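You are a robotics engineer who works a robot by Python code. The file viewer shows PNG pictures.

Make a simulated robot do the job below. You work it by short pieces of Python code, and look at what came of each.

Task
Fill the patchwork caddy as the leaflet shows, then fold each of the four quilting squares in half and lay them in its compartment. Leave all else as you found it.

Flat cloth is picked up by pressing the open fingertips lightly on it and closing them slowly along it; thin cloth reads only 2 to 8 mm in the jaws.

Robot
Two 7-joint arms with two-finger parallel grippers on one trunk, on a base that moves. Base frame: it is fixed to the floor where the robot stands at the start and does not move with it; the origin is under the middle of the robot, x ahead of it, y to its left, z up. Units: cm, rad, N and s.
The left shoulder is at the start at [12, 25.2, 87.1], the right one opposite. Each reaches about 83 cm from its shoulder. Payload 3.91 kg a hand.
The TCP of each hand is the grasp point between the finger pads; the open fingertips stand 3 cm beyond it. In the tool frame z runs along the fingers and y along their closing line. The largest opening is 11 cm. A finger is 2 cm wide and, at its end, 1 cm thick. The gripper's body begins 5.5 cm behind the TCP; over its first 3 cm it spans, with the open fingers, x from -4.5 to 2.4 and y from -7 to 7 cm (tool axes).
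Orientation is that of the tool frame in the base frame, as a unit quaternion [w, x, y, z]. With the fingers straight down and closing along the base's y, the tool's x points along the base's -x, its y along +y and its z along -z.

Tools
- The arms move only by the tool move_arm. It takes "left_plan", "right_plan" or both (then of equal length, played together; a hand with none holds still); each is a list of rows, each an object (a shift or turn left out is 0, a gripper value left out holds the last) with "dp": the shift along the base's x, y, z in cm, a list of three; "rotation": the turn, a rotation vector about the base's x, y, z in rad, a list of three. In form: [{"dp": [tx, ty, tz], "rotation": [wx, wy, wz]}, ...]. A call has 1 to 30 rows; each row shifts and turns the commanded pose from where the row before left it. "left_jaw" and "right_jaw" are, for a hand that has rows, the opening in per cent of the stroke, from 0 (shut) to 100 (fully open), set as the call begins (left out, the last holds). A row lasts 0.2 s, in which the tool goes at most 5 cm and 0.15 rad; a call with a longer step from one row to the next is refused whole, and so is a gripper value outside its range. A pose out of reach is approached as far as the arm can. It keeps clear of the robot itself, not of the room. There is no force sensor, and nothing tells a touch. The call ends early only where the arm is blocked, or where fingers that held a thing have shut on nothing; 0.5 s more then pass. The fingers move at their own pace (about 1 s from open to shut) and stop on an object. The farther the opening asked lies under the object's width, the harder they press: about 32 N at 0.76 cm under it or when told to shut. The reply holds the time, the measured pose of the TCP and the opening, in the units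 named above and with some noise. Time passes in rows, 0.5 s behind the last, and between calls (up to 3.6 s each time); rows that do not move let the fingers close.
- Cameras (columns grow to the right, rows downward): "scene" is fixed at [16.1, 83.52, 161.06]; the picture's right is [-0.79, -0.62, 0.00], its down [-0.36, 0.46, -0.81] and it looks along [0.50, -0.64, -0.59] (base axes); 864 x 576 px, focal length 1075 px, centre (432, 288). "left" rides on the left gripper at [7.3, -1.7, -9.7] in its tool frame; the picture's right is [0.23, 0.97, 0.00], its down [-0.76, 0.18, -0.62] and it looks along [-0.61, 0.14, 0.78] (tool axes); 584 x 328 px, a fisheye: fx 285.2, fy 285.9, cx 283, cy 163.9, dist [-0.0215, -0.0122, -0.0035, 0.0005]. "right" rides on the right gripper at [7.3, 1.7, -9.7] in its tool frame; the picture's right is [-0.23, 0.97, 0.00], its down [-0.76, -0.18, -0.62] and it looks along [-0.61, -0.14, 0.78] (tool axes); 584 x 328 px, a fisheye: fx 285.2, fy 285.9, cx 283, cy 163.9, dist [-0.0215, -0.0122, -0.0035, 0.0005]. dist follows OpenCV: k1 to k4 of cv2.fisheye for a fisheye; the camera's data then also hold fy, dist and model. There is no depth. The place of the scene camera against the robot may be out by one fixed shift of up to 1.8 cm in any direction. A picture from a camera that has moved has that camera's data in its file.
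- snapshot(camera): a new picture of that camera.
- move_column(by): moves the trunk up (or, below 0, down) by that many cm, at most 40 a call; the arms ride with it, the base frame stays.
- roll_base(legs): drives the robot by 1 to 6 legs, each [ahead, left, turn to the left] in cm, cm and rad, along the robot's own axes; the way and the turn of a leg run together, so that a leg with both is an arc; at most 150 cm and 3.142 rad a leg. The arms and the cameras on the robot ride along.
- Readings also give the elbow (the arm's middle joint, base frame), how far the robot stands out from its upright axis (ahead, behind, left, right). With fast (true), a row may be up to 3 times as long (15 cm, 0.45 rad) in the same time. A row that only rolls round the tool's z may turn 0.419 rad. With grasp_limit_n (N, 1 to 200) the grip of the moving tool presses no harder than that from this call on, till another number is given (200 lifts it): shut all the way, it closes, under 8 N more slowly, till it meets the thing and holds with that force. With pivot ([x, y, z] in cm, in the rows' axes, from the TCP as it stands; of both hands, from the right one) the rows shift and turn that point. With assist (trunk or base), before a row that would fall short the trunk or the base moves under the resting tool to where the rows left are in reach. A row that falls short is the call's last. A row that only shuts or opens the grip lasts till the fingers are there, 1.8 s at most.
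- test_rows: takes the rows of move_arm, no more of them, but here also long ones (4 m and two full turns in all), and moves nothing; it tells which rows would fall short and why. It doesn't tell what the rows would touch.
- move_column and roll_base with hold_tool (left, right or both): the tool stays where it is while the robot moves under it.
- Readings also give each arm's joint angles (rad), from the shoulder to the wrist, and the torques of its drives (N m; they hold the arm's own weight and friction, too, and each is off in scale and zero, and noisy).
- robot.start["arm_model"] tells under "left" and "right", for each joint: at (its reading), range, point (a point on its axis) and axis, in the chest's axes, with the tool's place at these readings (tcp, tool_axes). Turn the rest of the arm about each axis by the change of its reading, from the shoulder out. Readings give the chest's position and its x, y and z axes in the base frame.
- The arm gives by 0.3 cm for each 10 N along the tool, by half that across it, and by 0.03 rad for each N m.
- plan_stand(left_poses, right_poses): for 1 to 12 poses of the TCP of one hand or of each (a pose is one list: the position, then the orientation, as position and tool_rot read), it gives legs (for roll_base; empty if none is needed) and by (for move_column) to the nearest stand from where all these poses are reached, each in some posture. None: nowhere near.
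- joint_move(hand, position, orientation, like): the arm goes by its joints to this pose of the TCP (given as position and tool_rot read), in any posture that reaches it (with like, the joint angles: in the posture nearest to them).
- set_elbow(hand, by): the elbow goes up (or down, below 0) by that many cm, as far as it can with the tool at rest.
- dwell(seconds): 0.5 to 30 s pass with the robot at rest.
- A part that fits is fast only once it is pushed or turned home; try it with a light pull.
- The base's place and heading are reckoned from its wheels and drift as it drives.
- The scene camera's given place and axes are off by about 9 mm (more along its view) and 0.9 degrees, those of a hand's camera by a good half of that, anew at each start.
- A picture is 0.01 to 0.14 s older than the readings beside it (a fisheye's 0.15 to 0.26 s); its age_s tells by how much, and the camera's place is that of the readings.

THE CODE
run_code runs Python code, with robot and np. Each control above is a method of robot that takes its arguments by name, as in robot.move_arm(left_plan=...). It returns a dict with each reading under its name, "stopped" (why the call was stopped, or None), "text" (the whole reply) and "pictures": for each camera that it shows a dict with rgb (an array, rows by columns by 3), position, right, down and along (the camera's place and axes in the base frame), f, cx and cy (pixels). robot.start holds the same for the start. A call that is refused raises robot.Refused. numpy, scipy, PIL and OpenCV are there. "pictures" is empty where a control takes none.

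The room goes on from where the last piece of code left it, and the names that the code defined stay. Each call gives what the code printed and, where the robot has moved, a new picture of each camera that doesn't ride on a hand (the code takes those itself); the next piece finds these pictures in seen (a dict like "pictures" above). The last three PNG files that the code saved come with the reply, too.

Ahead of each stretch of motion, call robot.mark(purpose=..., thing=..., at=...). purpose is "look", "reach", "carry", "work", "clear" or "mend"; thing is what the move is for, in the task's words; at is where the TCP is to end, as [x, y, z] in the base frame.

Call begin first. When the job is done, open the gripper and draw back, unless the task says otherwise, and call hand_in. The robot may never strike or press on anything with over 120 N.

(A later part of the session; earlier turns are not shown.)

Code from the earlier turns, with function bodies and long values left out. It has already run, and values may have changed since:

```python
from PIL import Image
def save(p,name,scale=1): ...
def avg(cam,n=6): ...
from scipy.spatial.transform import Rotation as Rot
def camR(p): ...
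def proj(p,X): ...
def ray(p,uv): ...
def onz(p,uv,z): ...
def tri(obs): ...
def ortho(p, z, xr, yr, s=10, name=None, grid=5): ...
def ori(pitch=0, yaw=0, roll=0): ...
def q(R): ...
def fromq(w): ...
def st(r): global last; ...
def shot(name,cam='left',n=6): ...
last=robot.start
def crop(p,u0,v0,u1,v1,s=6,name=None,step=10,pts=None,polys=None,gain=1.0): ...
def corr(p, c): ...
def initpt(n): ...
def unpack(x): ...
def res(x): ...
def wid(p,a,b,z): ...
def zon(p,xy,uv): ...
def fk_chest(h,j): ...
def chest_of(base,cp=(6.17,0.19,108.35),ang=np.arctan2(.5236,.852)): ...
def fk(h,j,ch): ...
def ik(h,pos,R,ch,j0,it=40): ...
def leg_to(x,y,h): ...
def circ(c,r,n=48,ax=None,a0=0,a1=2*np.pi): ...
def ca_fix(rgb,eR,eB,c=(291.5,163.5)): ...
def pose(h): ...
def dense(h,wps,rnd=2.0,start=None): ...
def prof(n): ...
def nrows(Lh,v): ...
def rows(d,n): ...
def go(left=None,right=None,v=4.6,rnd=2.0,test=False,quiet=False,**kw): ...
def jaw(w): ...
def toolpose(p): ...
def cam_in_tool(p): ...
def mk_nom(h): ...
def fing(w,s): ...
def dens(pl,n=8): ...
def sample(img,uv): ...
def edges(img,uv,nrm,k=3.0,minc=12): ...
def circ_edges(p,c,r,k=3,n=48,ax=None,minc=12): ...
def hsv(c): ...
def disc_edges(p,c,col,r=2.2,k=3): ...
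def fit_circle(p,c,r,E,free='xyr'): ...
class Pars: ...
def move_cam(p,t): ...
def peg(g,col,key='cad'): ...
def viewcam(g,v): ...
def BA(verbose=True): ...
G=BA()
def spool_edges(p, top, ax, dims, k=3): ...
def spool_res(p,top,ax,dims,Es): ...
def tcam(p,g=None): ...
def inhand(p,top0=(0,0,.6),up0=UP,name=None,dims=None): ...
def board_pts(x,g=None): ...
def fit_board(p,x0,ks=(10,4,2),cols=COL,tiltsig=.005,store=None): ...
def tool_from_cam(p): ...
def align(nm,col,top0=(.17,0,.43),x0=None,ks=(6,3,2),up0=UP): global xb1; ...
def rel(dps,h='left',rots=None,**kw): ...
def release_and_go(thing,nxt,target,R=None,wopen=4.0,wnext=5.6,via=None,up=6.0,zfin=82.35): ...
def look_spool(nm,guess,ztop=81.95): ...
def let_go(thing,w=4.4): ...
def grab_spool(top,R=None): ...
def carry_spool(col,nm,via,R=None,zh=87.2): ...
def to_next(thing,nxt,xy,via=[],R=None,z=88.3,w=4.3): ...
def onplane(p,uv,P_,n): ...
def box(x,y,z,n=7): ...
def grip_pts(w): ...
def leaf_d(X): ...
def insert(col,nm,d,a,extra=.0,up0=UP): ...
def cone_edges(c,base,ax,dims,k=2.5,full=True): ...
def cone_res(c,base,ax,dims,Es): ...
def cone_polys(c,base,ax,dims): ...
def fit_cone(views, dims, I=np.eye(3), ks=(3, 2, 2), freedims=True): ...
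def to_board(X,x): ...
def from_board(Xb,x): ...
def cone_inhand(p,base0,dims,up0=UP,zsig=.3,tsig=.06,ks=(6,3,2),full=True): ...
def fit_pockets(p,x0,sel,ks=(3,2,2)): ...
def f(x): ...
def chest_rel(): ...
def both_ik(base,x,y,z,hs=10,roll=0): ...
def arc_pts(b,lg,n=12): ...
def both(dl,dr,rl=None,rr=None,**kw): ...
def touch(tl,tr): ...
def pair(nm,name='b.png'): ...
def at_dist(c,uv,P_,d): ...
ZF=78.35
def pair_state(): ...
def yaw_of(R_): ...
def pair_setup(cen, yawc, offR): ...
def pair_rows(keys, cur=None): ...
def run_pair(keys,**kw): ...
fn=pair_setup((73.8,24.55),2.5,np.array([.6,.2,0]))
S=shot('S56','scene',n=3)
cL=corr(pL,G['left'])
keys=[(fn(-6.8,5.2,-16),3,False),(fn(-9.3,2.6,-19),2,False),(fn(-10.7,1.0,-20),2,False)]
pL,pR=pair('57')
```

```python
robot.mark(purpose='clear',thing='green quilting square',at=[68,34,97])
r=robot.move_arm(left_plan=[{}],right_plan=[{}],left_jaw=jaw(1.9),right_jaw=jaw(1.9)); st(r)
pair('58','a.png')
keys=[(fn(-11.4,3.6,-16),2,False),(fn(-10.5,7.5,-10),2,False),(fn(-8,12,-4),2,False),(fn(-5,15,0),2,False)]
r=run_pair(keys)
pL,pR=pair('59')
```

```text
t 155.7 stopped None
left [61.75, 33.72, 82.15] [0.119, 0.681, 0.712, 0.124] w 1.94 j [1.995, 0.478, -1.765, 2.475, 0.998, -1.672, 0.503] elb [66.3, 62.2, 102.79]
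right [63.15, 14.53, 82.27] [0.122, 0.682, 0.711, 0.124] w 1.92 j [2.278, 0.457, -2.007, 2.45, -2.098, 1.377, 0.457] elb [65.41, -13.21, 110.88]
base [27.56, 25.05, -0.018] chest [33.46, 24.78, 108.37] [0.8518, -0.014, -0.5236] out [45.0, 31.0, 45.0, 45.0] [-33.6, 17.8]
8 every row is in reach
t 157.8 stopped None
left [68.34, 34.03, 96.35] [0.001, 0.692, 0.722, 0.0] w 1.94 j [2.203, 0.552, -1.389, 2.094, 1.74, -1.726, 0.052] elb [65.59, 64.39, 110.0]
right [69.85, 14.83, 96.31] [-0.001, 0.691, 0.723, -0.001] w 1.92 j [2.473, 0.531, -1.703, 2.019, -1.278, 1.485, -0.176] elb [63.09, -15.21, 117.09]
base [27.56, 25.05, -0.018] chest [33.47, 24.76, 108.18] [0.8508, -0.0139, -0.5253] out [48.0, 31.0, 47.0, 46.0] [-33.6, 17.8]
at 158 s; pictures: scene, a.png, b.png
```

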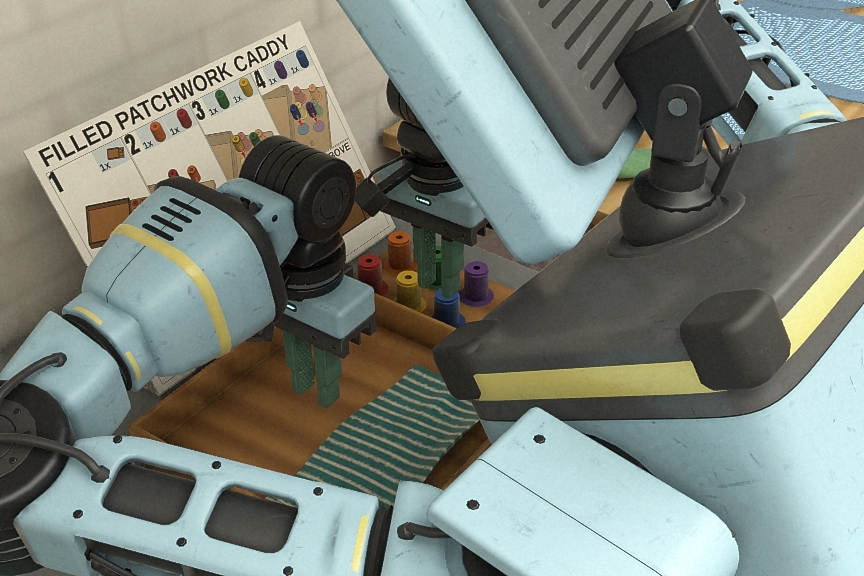

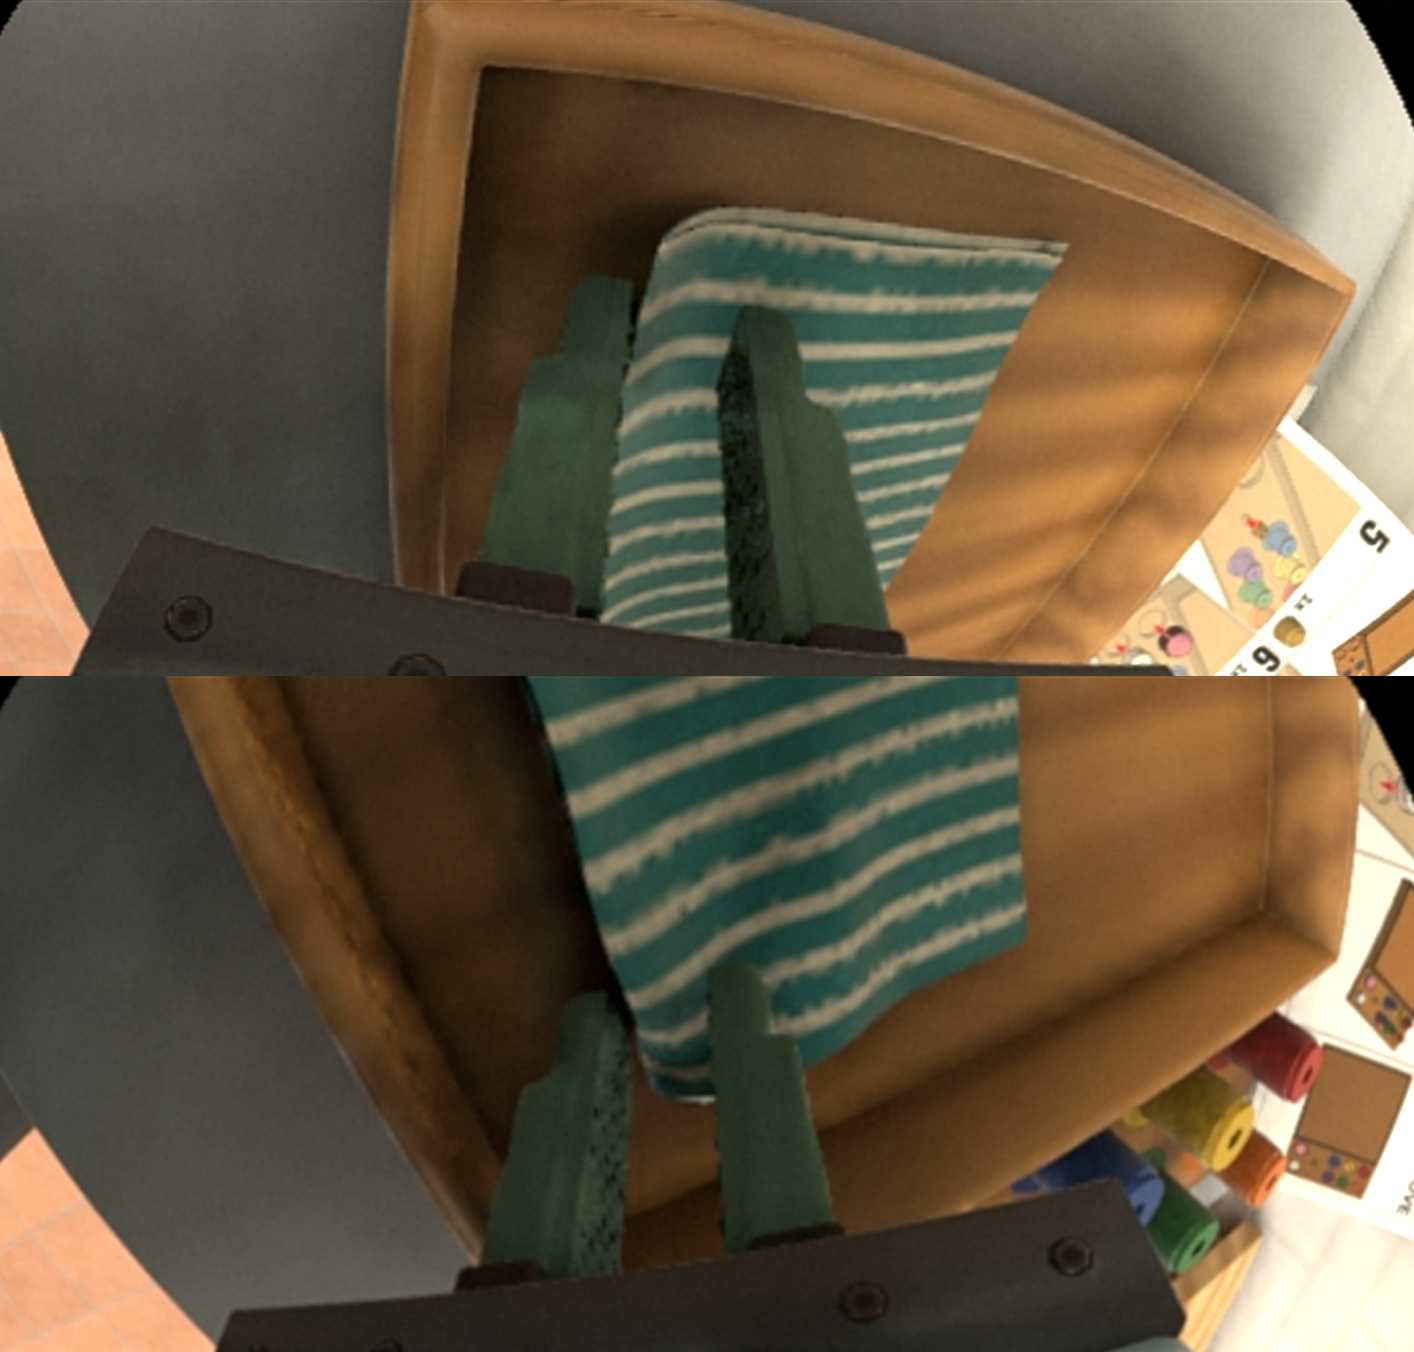

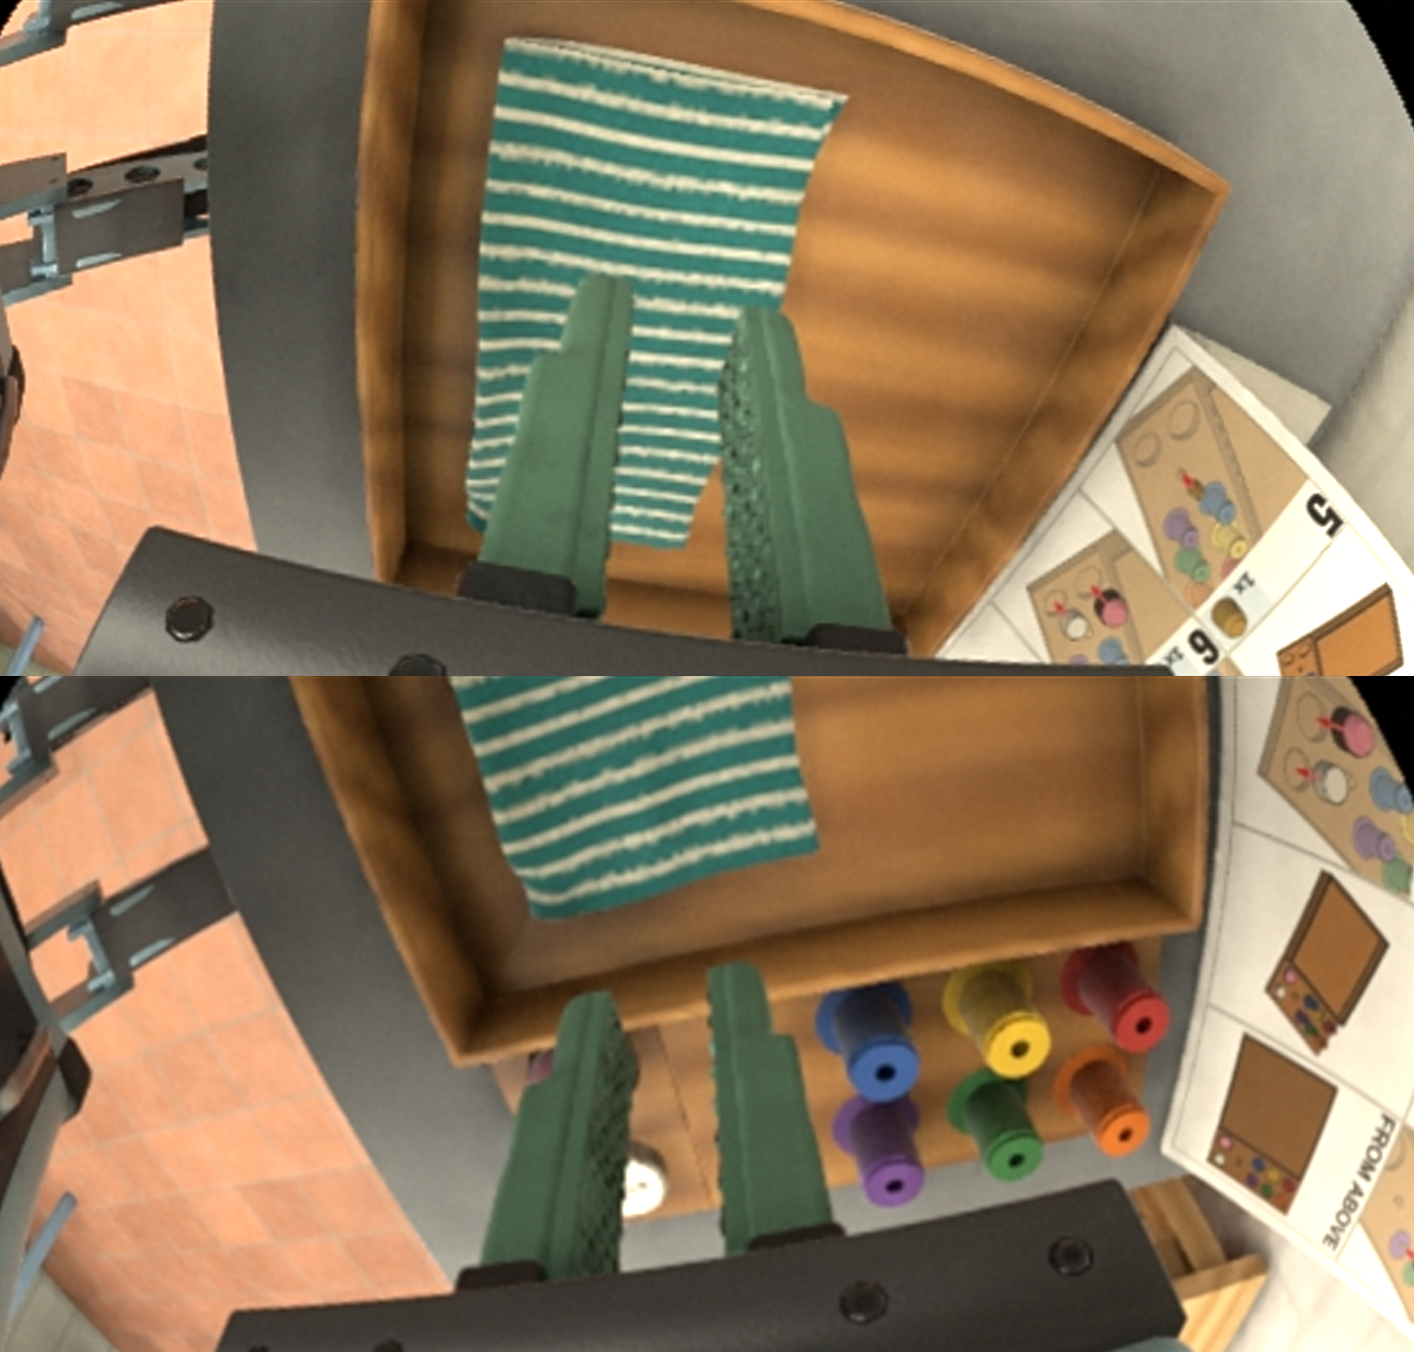

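```python
a=ortho(corr(pL,G['left']),78.6,(55,92),(5,45),18,grid=2.5); Image.fromarray(a).save('c.png')
robot.mark(purpose='reach',thing='orange quilting square',at=[91,92.8,80.9])
r=robot.roll_base(legs=[leg_to(30.5,83,0)]); st(r)
pL=shot('L60',n=3); pR=shot('R60','right',n=3)
a=ortho(corr(pL,G['left']),77.85,(72,110),(64,104),20,grid=2.5); b_=ortho(corr(pR,G['right']),77.85,(72,110),(60,90),20,grid=2.5)
Image.fromarray(np.hstack([a,b_])).save('a.png')
```

```text
t 163.3 stopped None
left [70.48, 94.98, 96.38] [0.002, 0.678, 0.735, 0.001] w 1.94 j [2.203, 0.552, -1.389, 2.096, 1.738, -1.726, 0.052] elb [66.6, 125.2, 110.01]
right [72.69, 75.94, 96.32] [0.0, 0.678, 0.735, 0.0] w 1.92 j [2.473, 0.529, -1.703, 2.021, -1.279, 1.485, -0.173] elb [67.09, 45.61, 117.1]
base [30.26, 84.09, 0.019] chest [35.99, 84.43, 108.2] [0.851, 0.0177, -0.5249] out [48.0, 31.0, 47.0, 46.0] [-33.5, 18.0]
at 163 s; pictures: scene, c.png, a.png
```

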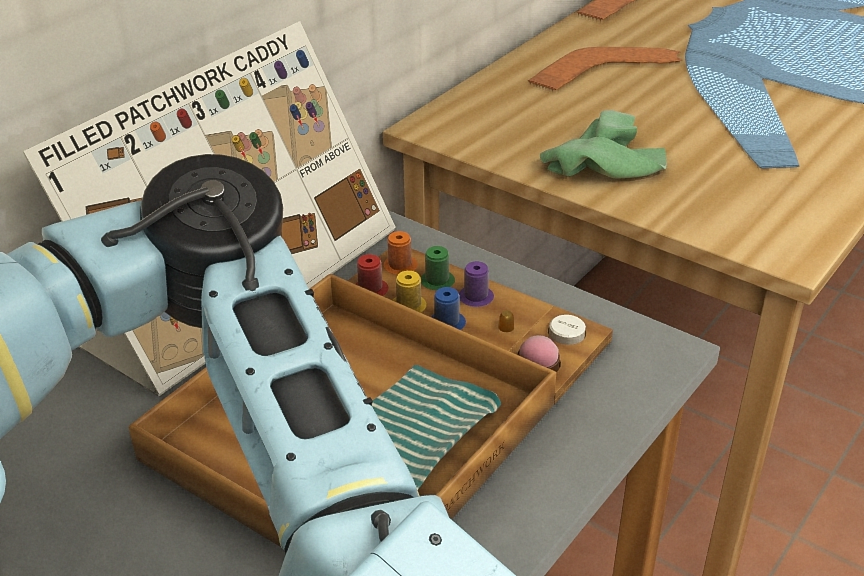

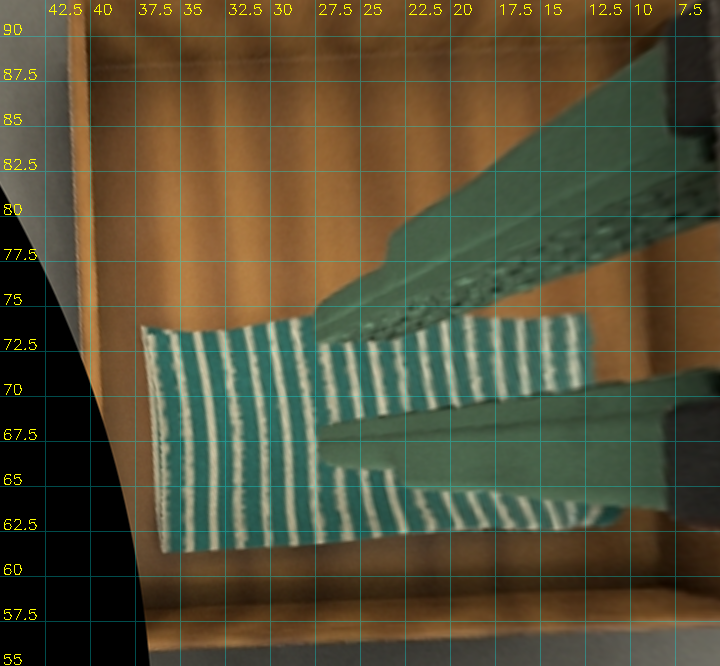

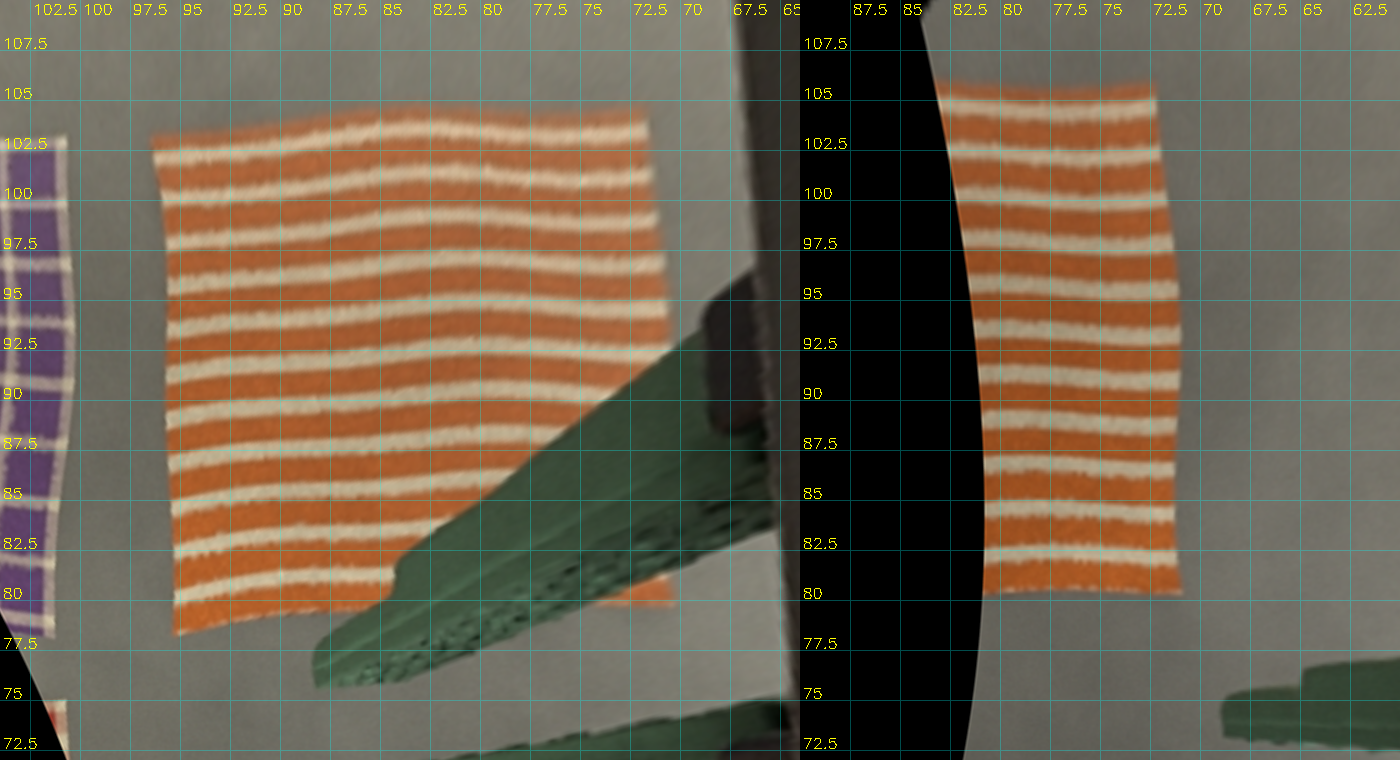

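```python
def hover(nm,L_,R_,yaw,xr,z=86):
    RG=ori(0,yaw-90)
    wl=[((L_[0],L_[1],z),RG)]; wr=[((R_[0],R_[1],z),RG)]
    if 'every row' not in go(left=wl,right=wr,test=True): return
    go(left=wl,right=wr,left_jaw=jaw(5),right_jaw=jaw(5))
    pL=shot('L'+nm,n=3); pR=shot('R'+nm,'right',n=3)
    a=ortho(corr(pL,G['left']),77.9,xr,(L_[1]-10,L_[1]+7),30,grid=1); b_=ortho(corr(pR,G['right']),77.9,xr,(R_[1]-7,R_[1]+7),30,grid=1)
    Image.fromarray(np.hstack([a,b_])).save('a.png'); print('torq',last['left_joint torques'],last['right_joint torques'])
hover('61',(90.95,93.9),(92.8,72.8),3.4,(76,108))
```

```text
8 rows: every row is in reach
t 165.3 stopped None
left [91.04, 93.85, 85.9] [-0.002, 0.685, 0.729, -0.001] w 5.03 j [2.061, 0.269, -1.529, 1.201, 1.506, -1.576, -0.599] elb [69.92, 116.21, 105.11]
right [92.87, 72.66, 85.94] [-0.001, 0.685, 0.728, 0.001] w 5.02 j [2.215, 0.339, -1.805, 1.197, -1.414, 1.412, -0.775] elb [70.7, 51.62, 109.27]
base [30.26, 84.07, 0.019] chest [36.05, 84.38, 108.11] [0.8503, 0.0179, -0.526] out [68.0, 31.0, 38.0, 42.0] [-33.5, 18.0]
torq [20.26, 1.36, 8.55, -0.58, -0.22, -0.03, 0.03] [19.73, 0.31, 7.66, -1.05, 0.12, 0.12, 0.02]
at 165 s; pictures: scene, a.png
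```

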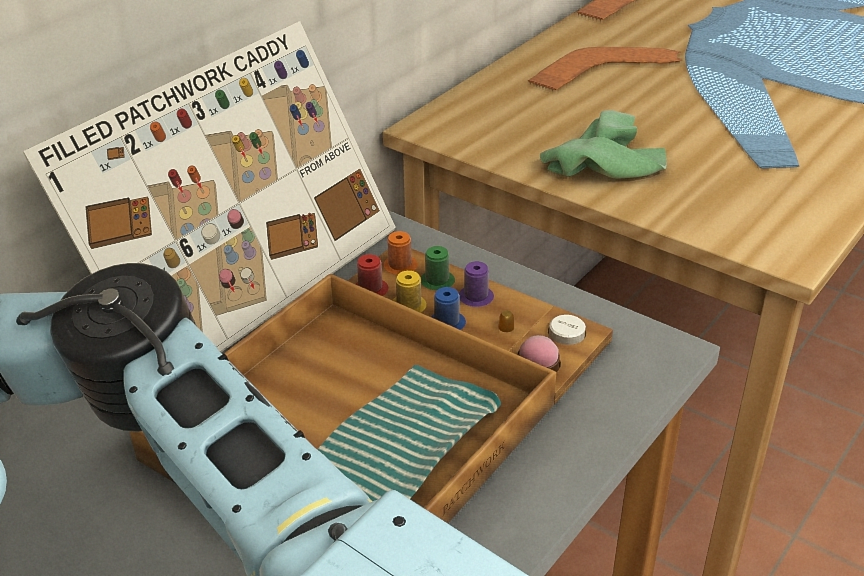

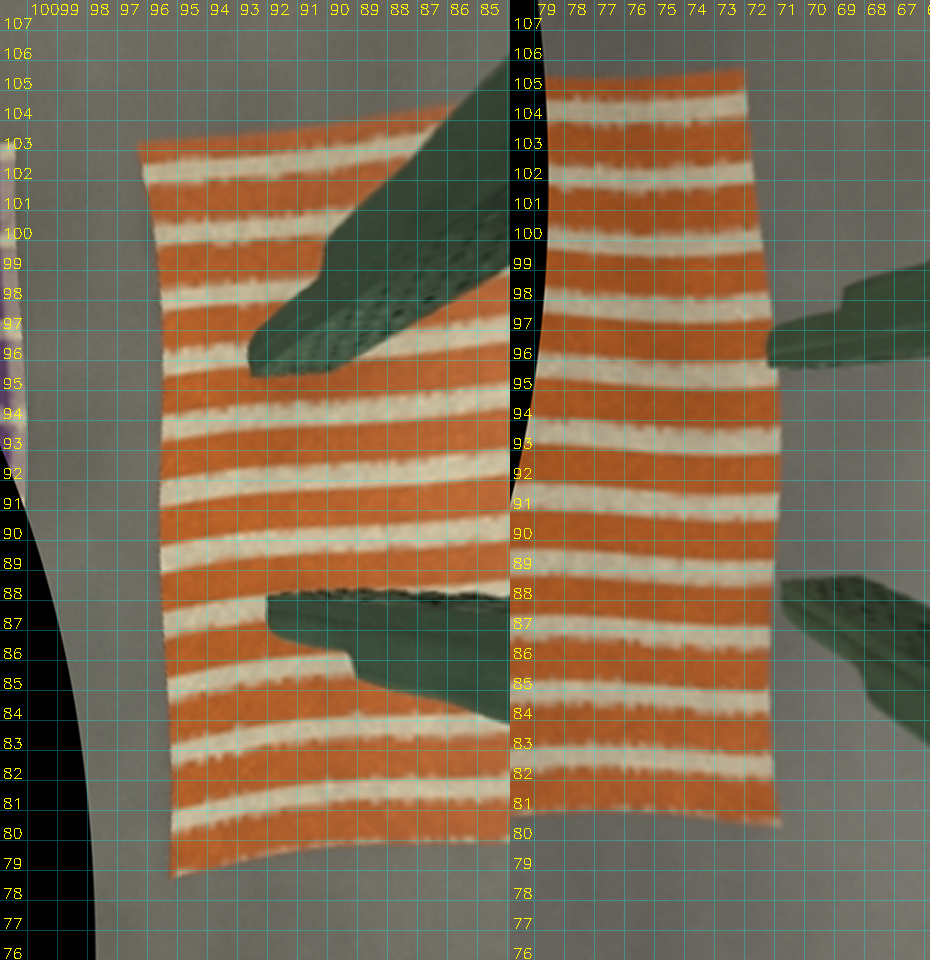

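```python
r=touch((91.25,93.7,80.7),(93.15,72.9,80.8))
pL,pR=pair('62')
```

```text
t 166.4 stopped None
left [91.18, 93.69, 80.88] [-0.001, 0.685, 0.729, -0.001] w 5.03 j [1.979, 0.251, -1.548, 1.161, 1.449, -1.503, -0.616] elb [69.69, 115.61, 102.31]
right [93.15, 73.01, 81.2] [0.001, 0.686, 0.727, 0.003] w 5.0 j [2.135, 0.312, -1.824, 1.15, -1.459, 1.342, -0.784] elb [71.0, 52.5, 106.62]
base [30.26, 84.07, 0.019] chest [35.98, 84.37, 108.11] [0.8507, 0.0177, -0.5253] out [68.0, 31.0, 38.0, 41.0] [-33.5, 18.0]
torq [20.45, 0.33, 7.86, -0.24, -0.17, -0.02, -0.04] [15.84, -0.2, 5.31, -0.43, -0.07, -0.46, -0.01]
held back 0.1799999999999926 0.4000000000000057
at 166 s; pictures: scene, b.png
```

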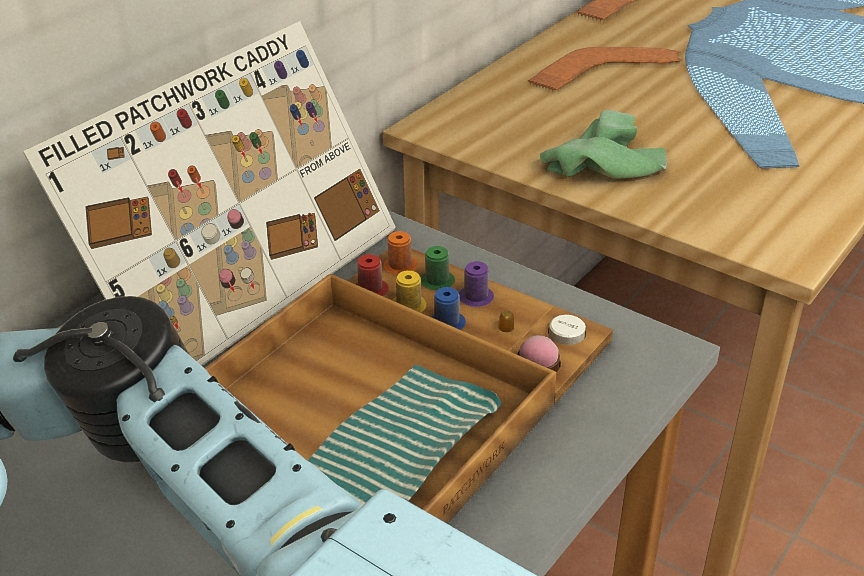

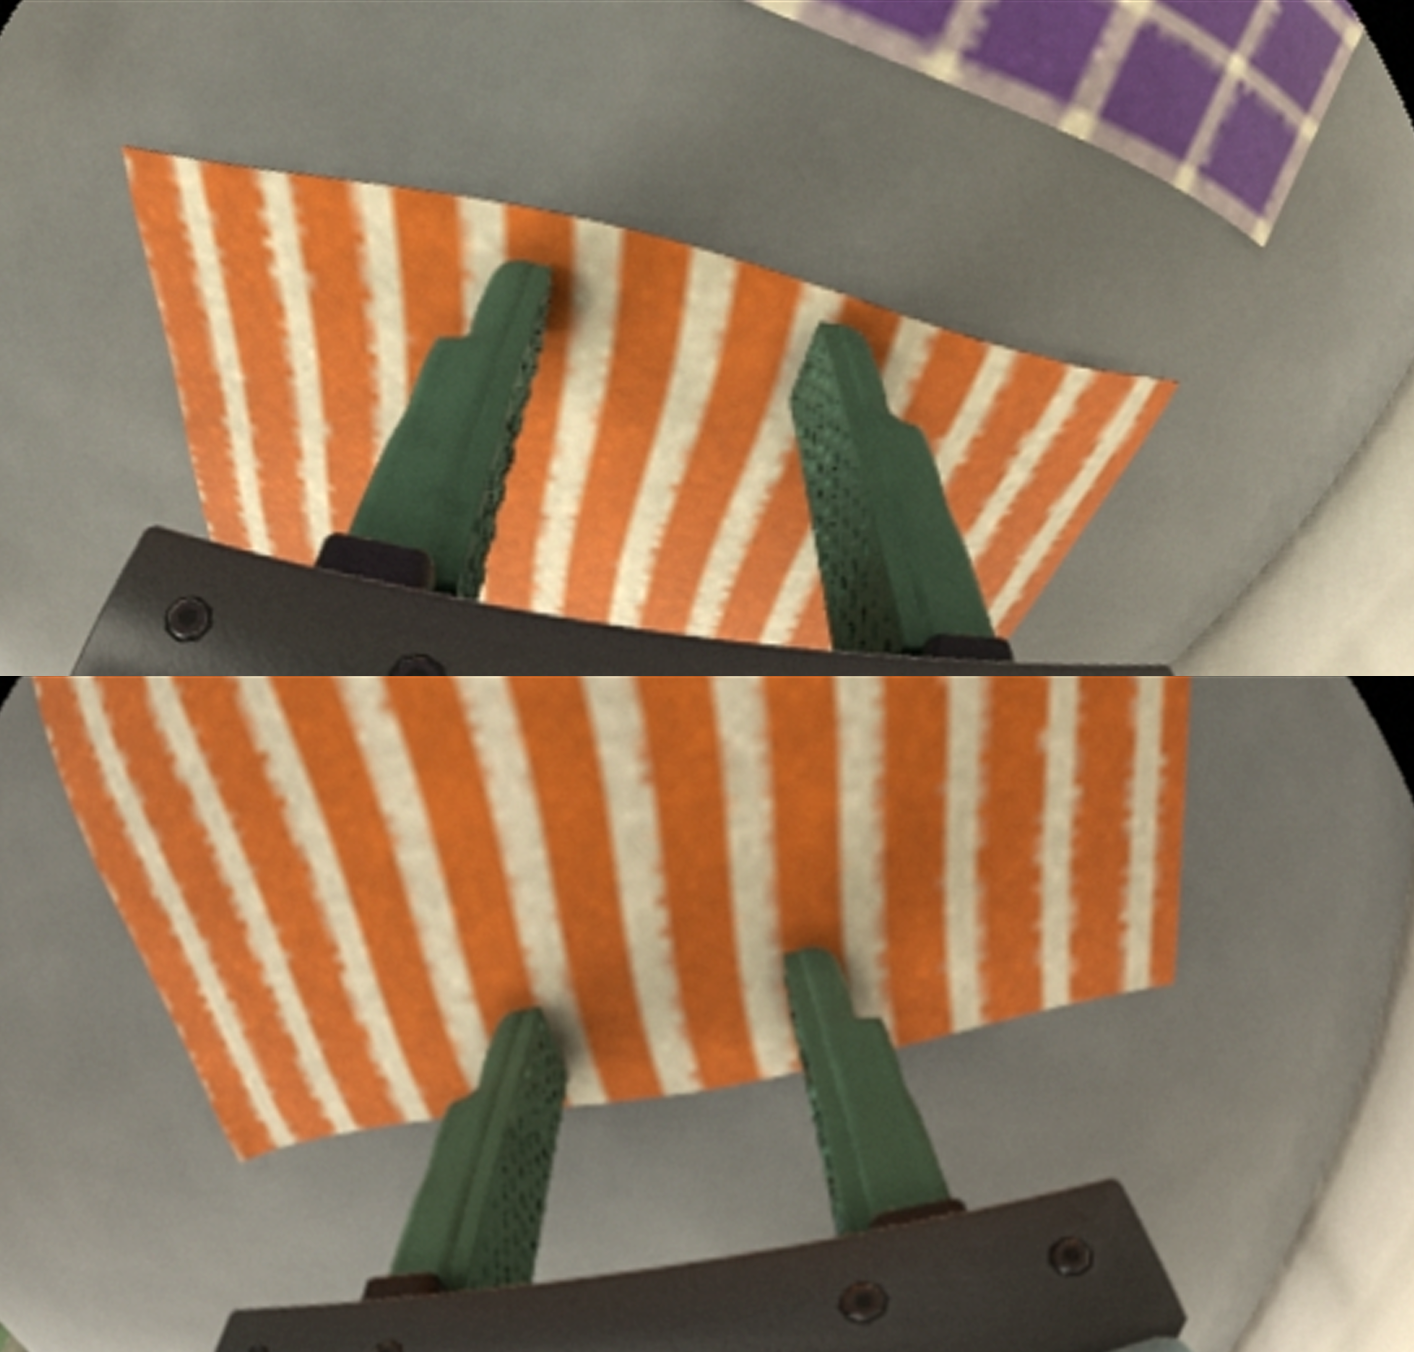

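```python
r=both([[0,0,-.2]],[[0,0,.12]])
def pinch(thing,at,nm,xr,yl,yr):
    robot.mark(purpose='work',thing=thing,at=at)
    r=robot.move_arm(left_plan=[{}],right_plan=[{}],left_jaw=0,right_jaw=0,grasp_limit_n=7.5); st(r)
    pL,pR=pair(nm)
    a=ortho(corr(pL,G['left']),pose('left')[0][2]-3.1,xr,(yl-9,yl+6),30,grid=1); b_=ortho(corr(pR,G['right']),pose('right')[0][2]-3.1,xr,(yr-6,yr+7),30,grid=1)
    Image.fromarray(np.hstack([a,b_])).save('a.png')
if r['left_position'][2]>80.7 and r['left_joint torques'][0]<19.9:
    pinch('orange quilting square',[91.2,93.7,98],'63',(78,106),93.7,72.9)
```

```text
t 166.9 stopped None
left [91.18, 93.69, 80.71] [0.0, 0.685, 0.729, -0.001] w 5.02 j [1.976, 0.251, -1.548, 1.162, 1.447, -1.501, -0.616] elb [69.68, 115.69, 102.18]
right [93.12, 73.0, 81.2] [0.001, 0.686, 0.728, 0.003] w 5.02 j [2.136, 0.314, -1.826, 1.155, -1.459, 1.34, -0.78] elb [70.99, 52.39, 106.69]
base [30.27, 84.07, 0.019] chest [36.02, 84.37, 108.1] [0.8505, 0.0179, -0.5256] out [68.0, 31.0, 38.0, 41.0] [-33.5, 18.0]
torq [18.58, 1.46, 7.01, -1.53, -0.57, 0.03, 0.03] [17.44, 0.55, 6.28, -0.85, 0.24, 0.14, -0.06]
t 171.3 stopped None
left [91.14, 93.73, 80.71] [-0.001, 0.686, 0.728, -0.001] w 0.24 j [1.974, 0.253, -1.546, 1.166, 1.443, -1.503, -0.618] elb [69.68, 115.69, 102.18]
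right [93.06, 73.01, 81.18] [0.001, 0.686, 0.727, 0.001] w 0.24 j [2.135, 0.312, -1.824, 1.155, -1.461, 1.346, -0.778] elb [71.01, 52.4, 106.58]
base [30.26, 84.07, 0.019] chest [36.0, 84.38, 108.1] [0.8506, 0.0178, -0.5255] out [68.0, 31.0, 38.0, 41.0] [-33.5, 18.0]
at 171 s; pictures: scene, b.png, a.png
```

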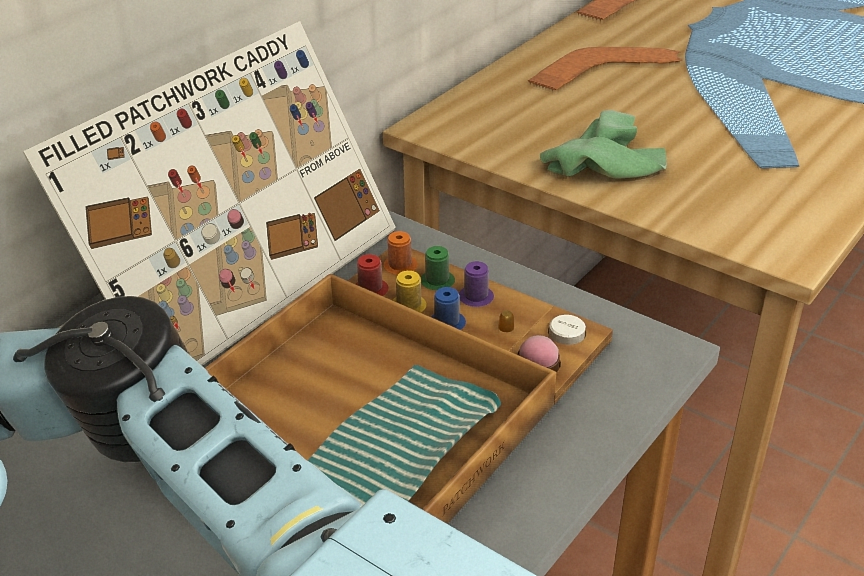

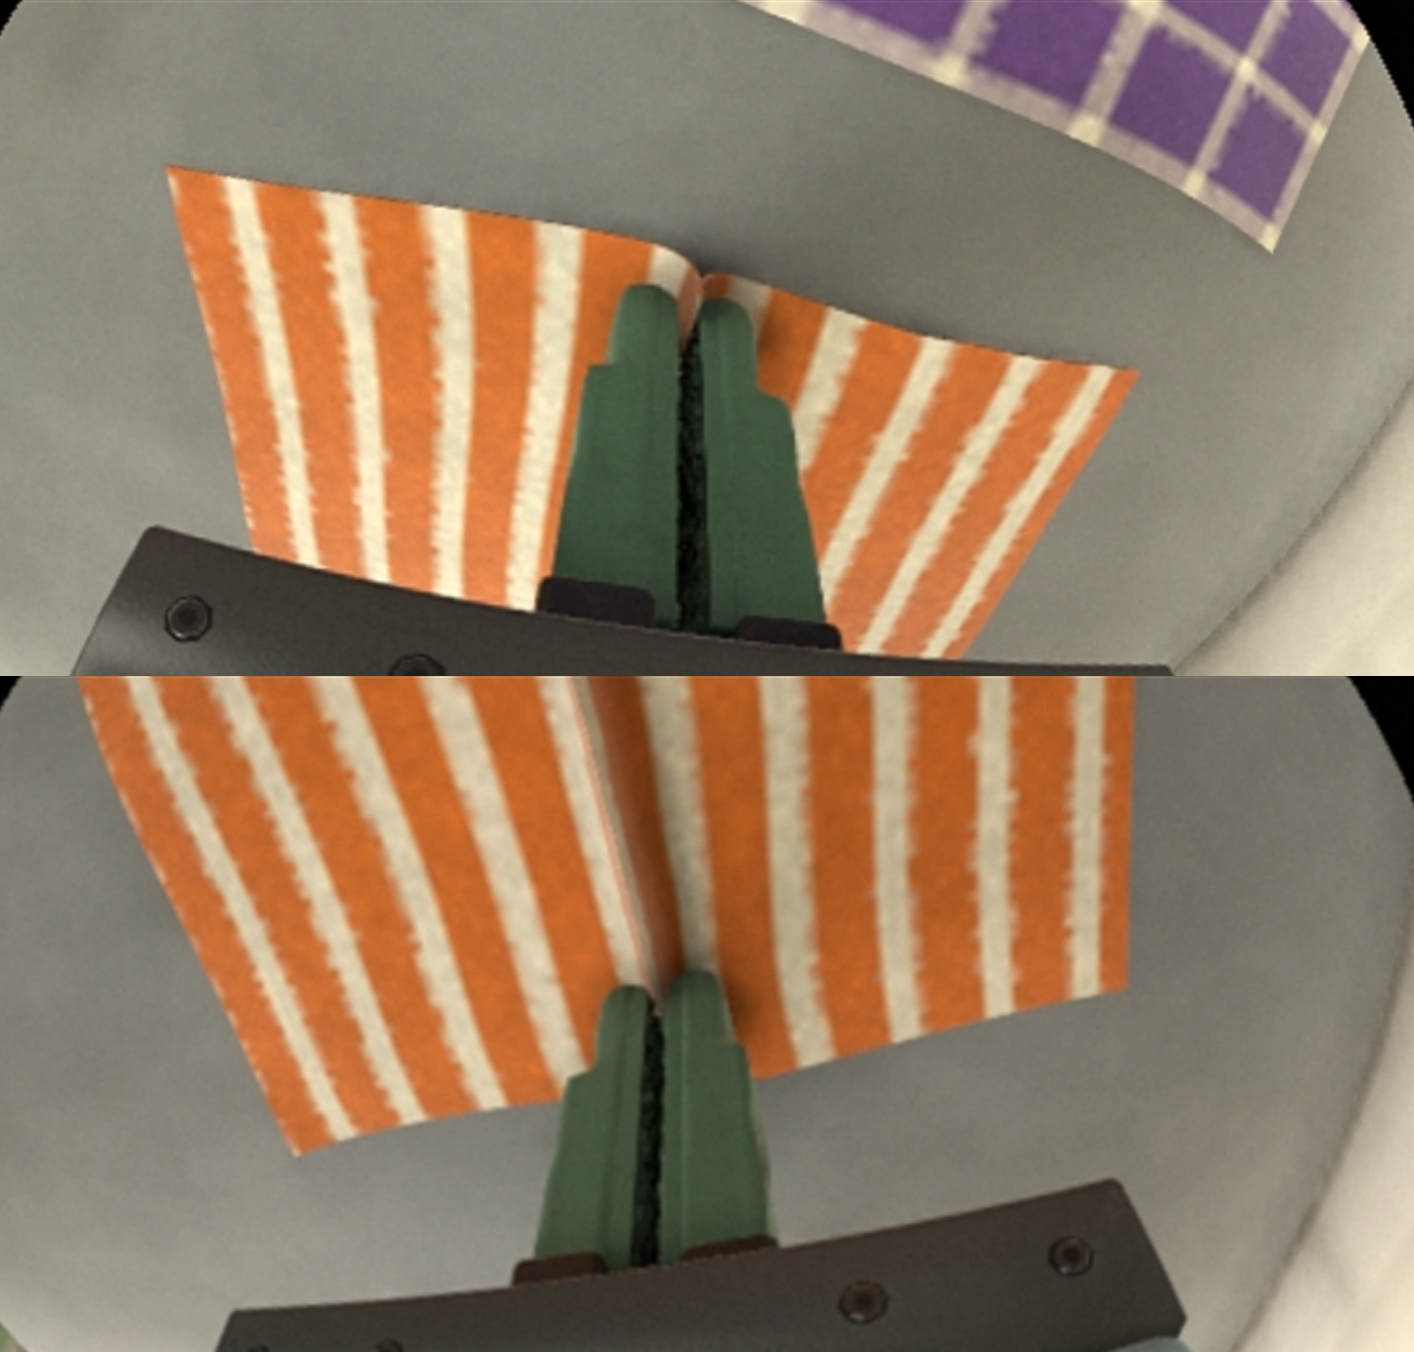

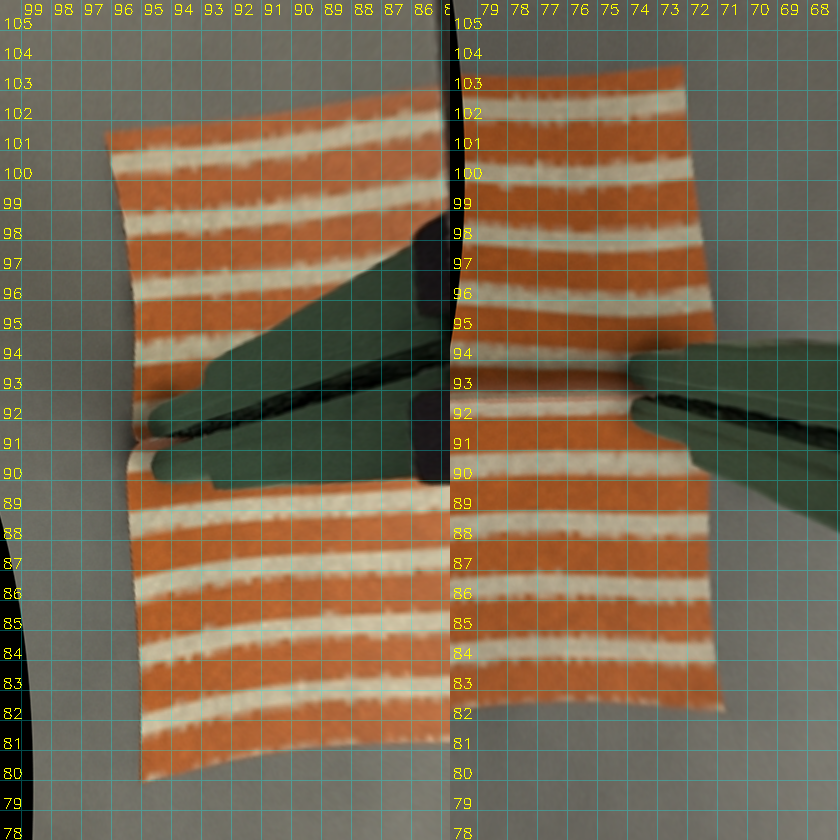

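```python
import inspect
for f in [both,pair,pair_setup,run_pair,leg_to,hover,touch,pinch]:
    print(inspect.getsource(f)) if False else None
robot.mark(purpose='work',thing='orange quilting square',at=[91.1,93.7,98.8])
d=[[0,0,z] for z in [.5,1,1.5,2,2,2,2,2,2,1.5,1,.5]]
r=both(d,d,grasp_limit_n=20)
pL,pR=pair('o_lift')
```

```text
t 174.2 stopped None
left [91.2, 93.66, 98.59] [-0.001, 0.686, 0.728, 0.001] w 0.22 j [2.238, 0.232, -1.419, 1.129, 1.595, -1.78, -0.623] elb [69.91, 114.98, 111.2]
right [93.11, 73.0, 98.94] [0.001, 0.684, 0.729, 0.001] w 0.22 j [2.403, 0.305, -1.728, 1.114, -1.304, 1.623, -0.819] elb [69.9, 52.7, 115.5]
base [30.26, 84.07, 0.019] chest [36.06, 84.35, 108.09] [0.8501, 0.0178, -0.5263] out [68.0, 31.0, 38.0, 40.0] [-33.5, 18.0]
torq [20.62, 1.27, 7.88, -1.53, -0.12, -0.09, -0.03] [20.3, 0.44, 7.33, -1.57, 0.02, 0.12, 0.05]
at 175 s; pictures: scene, b.png
```

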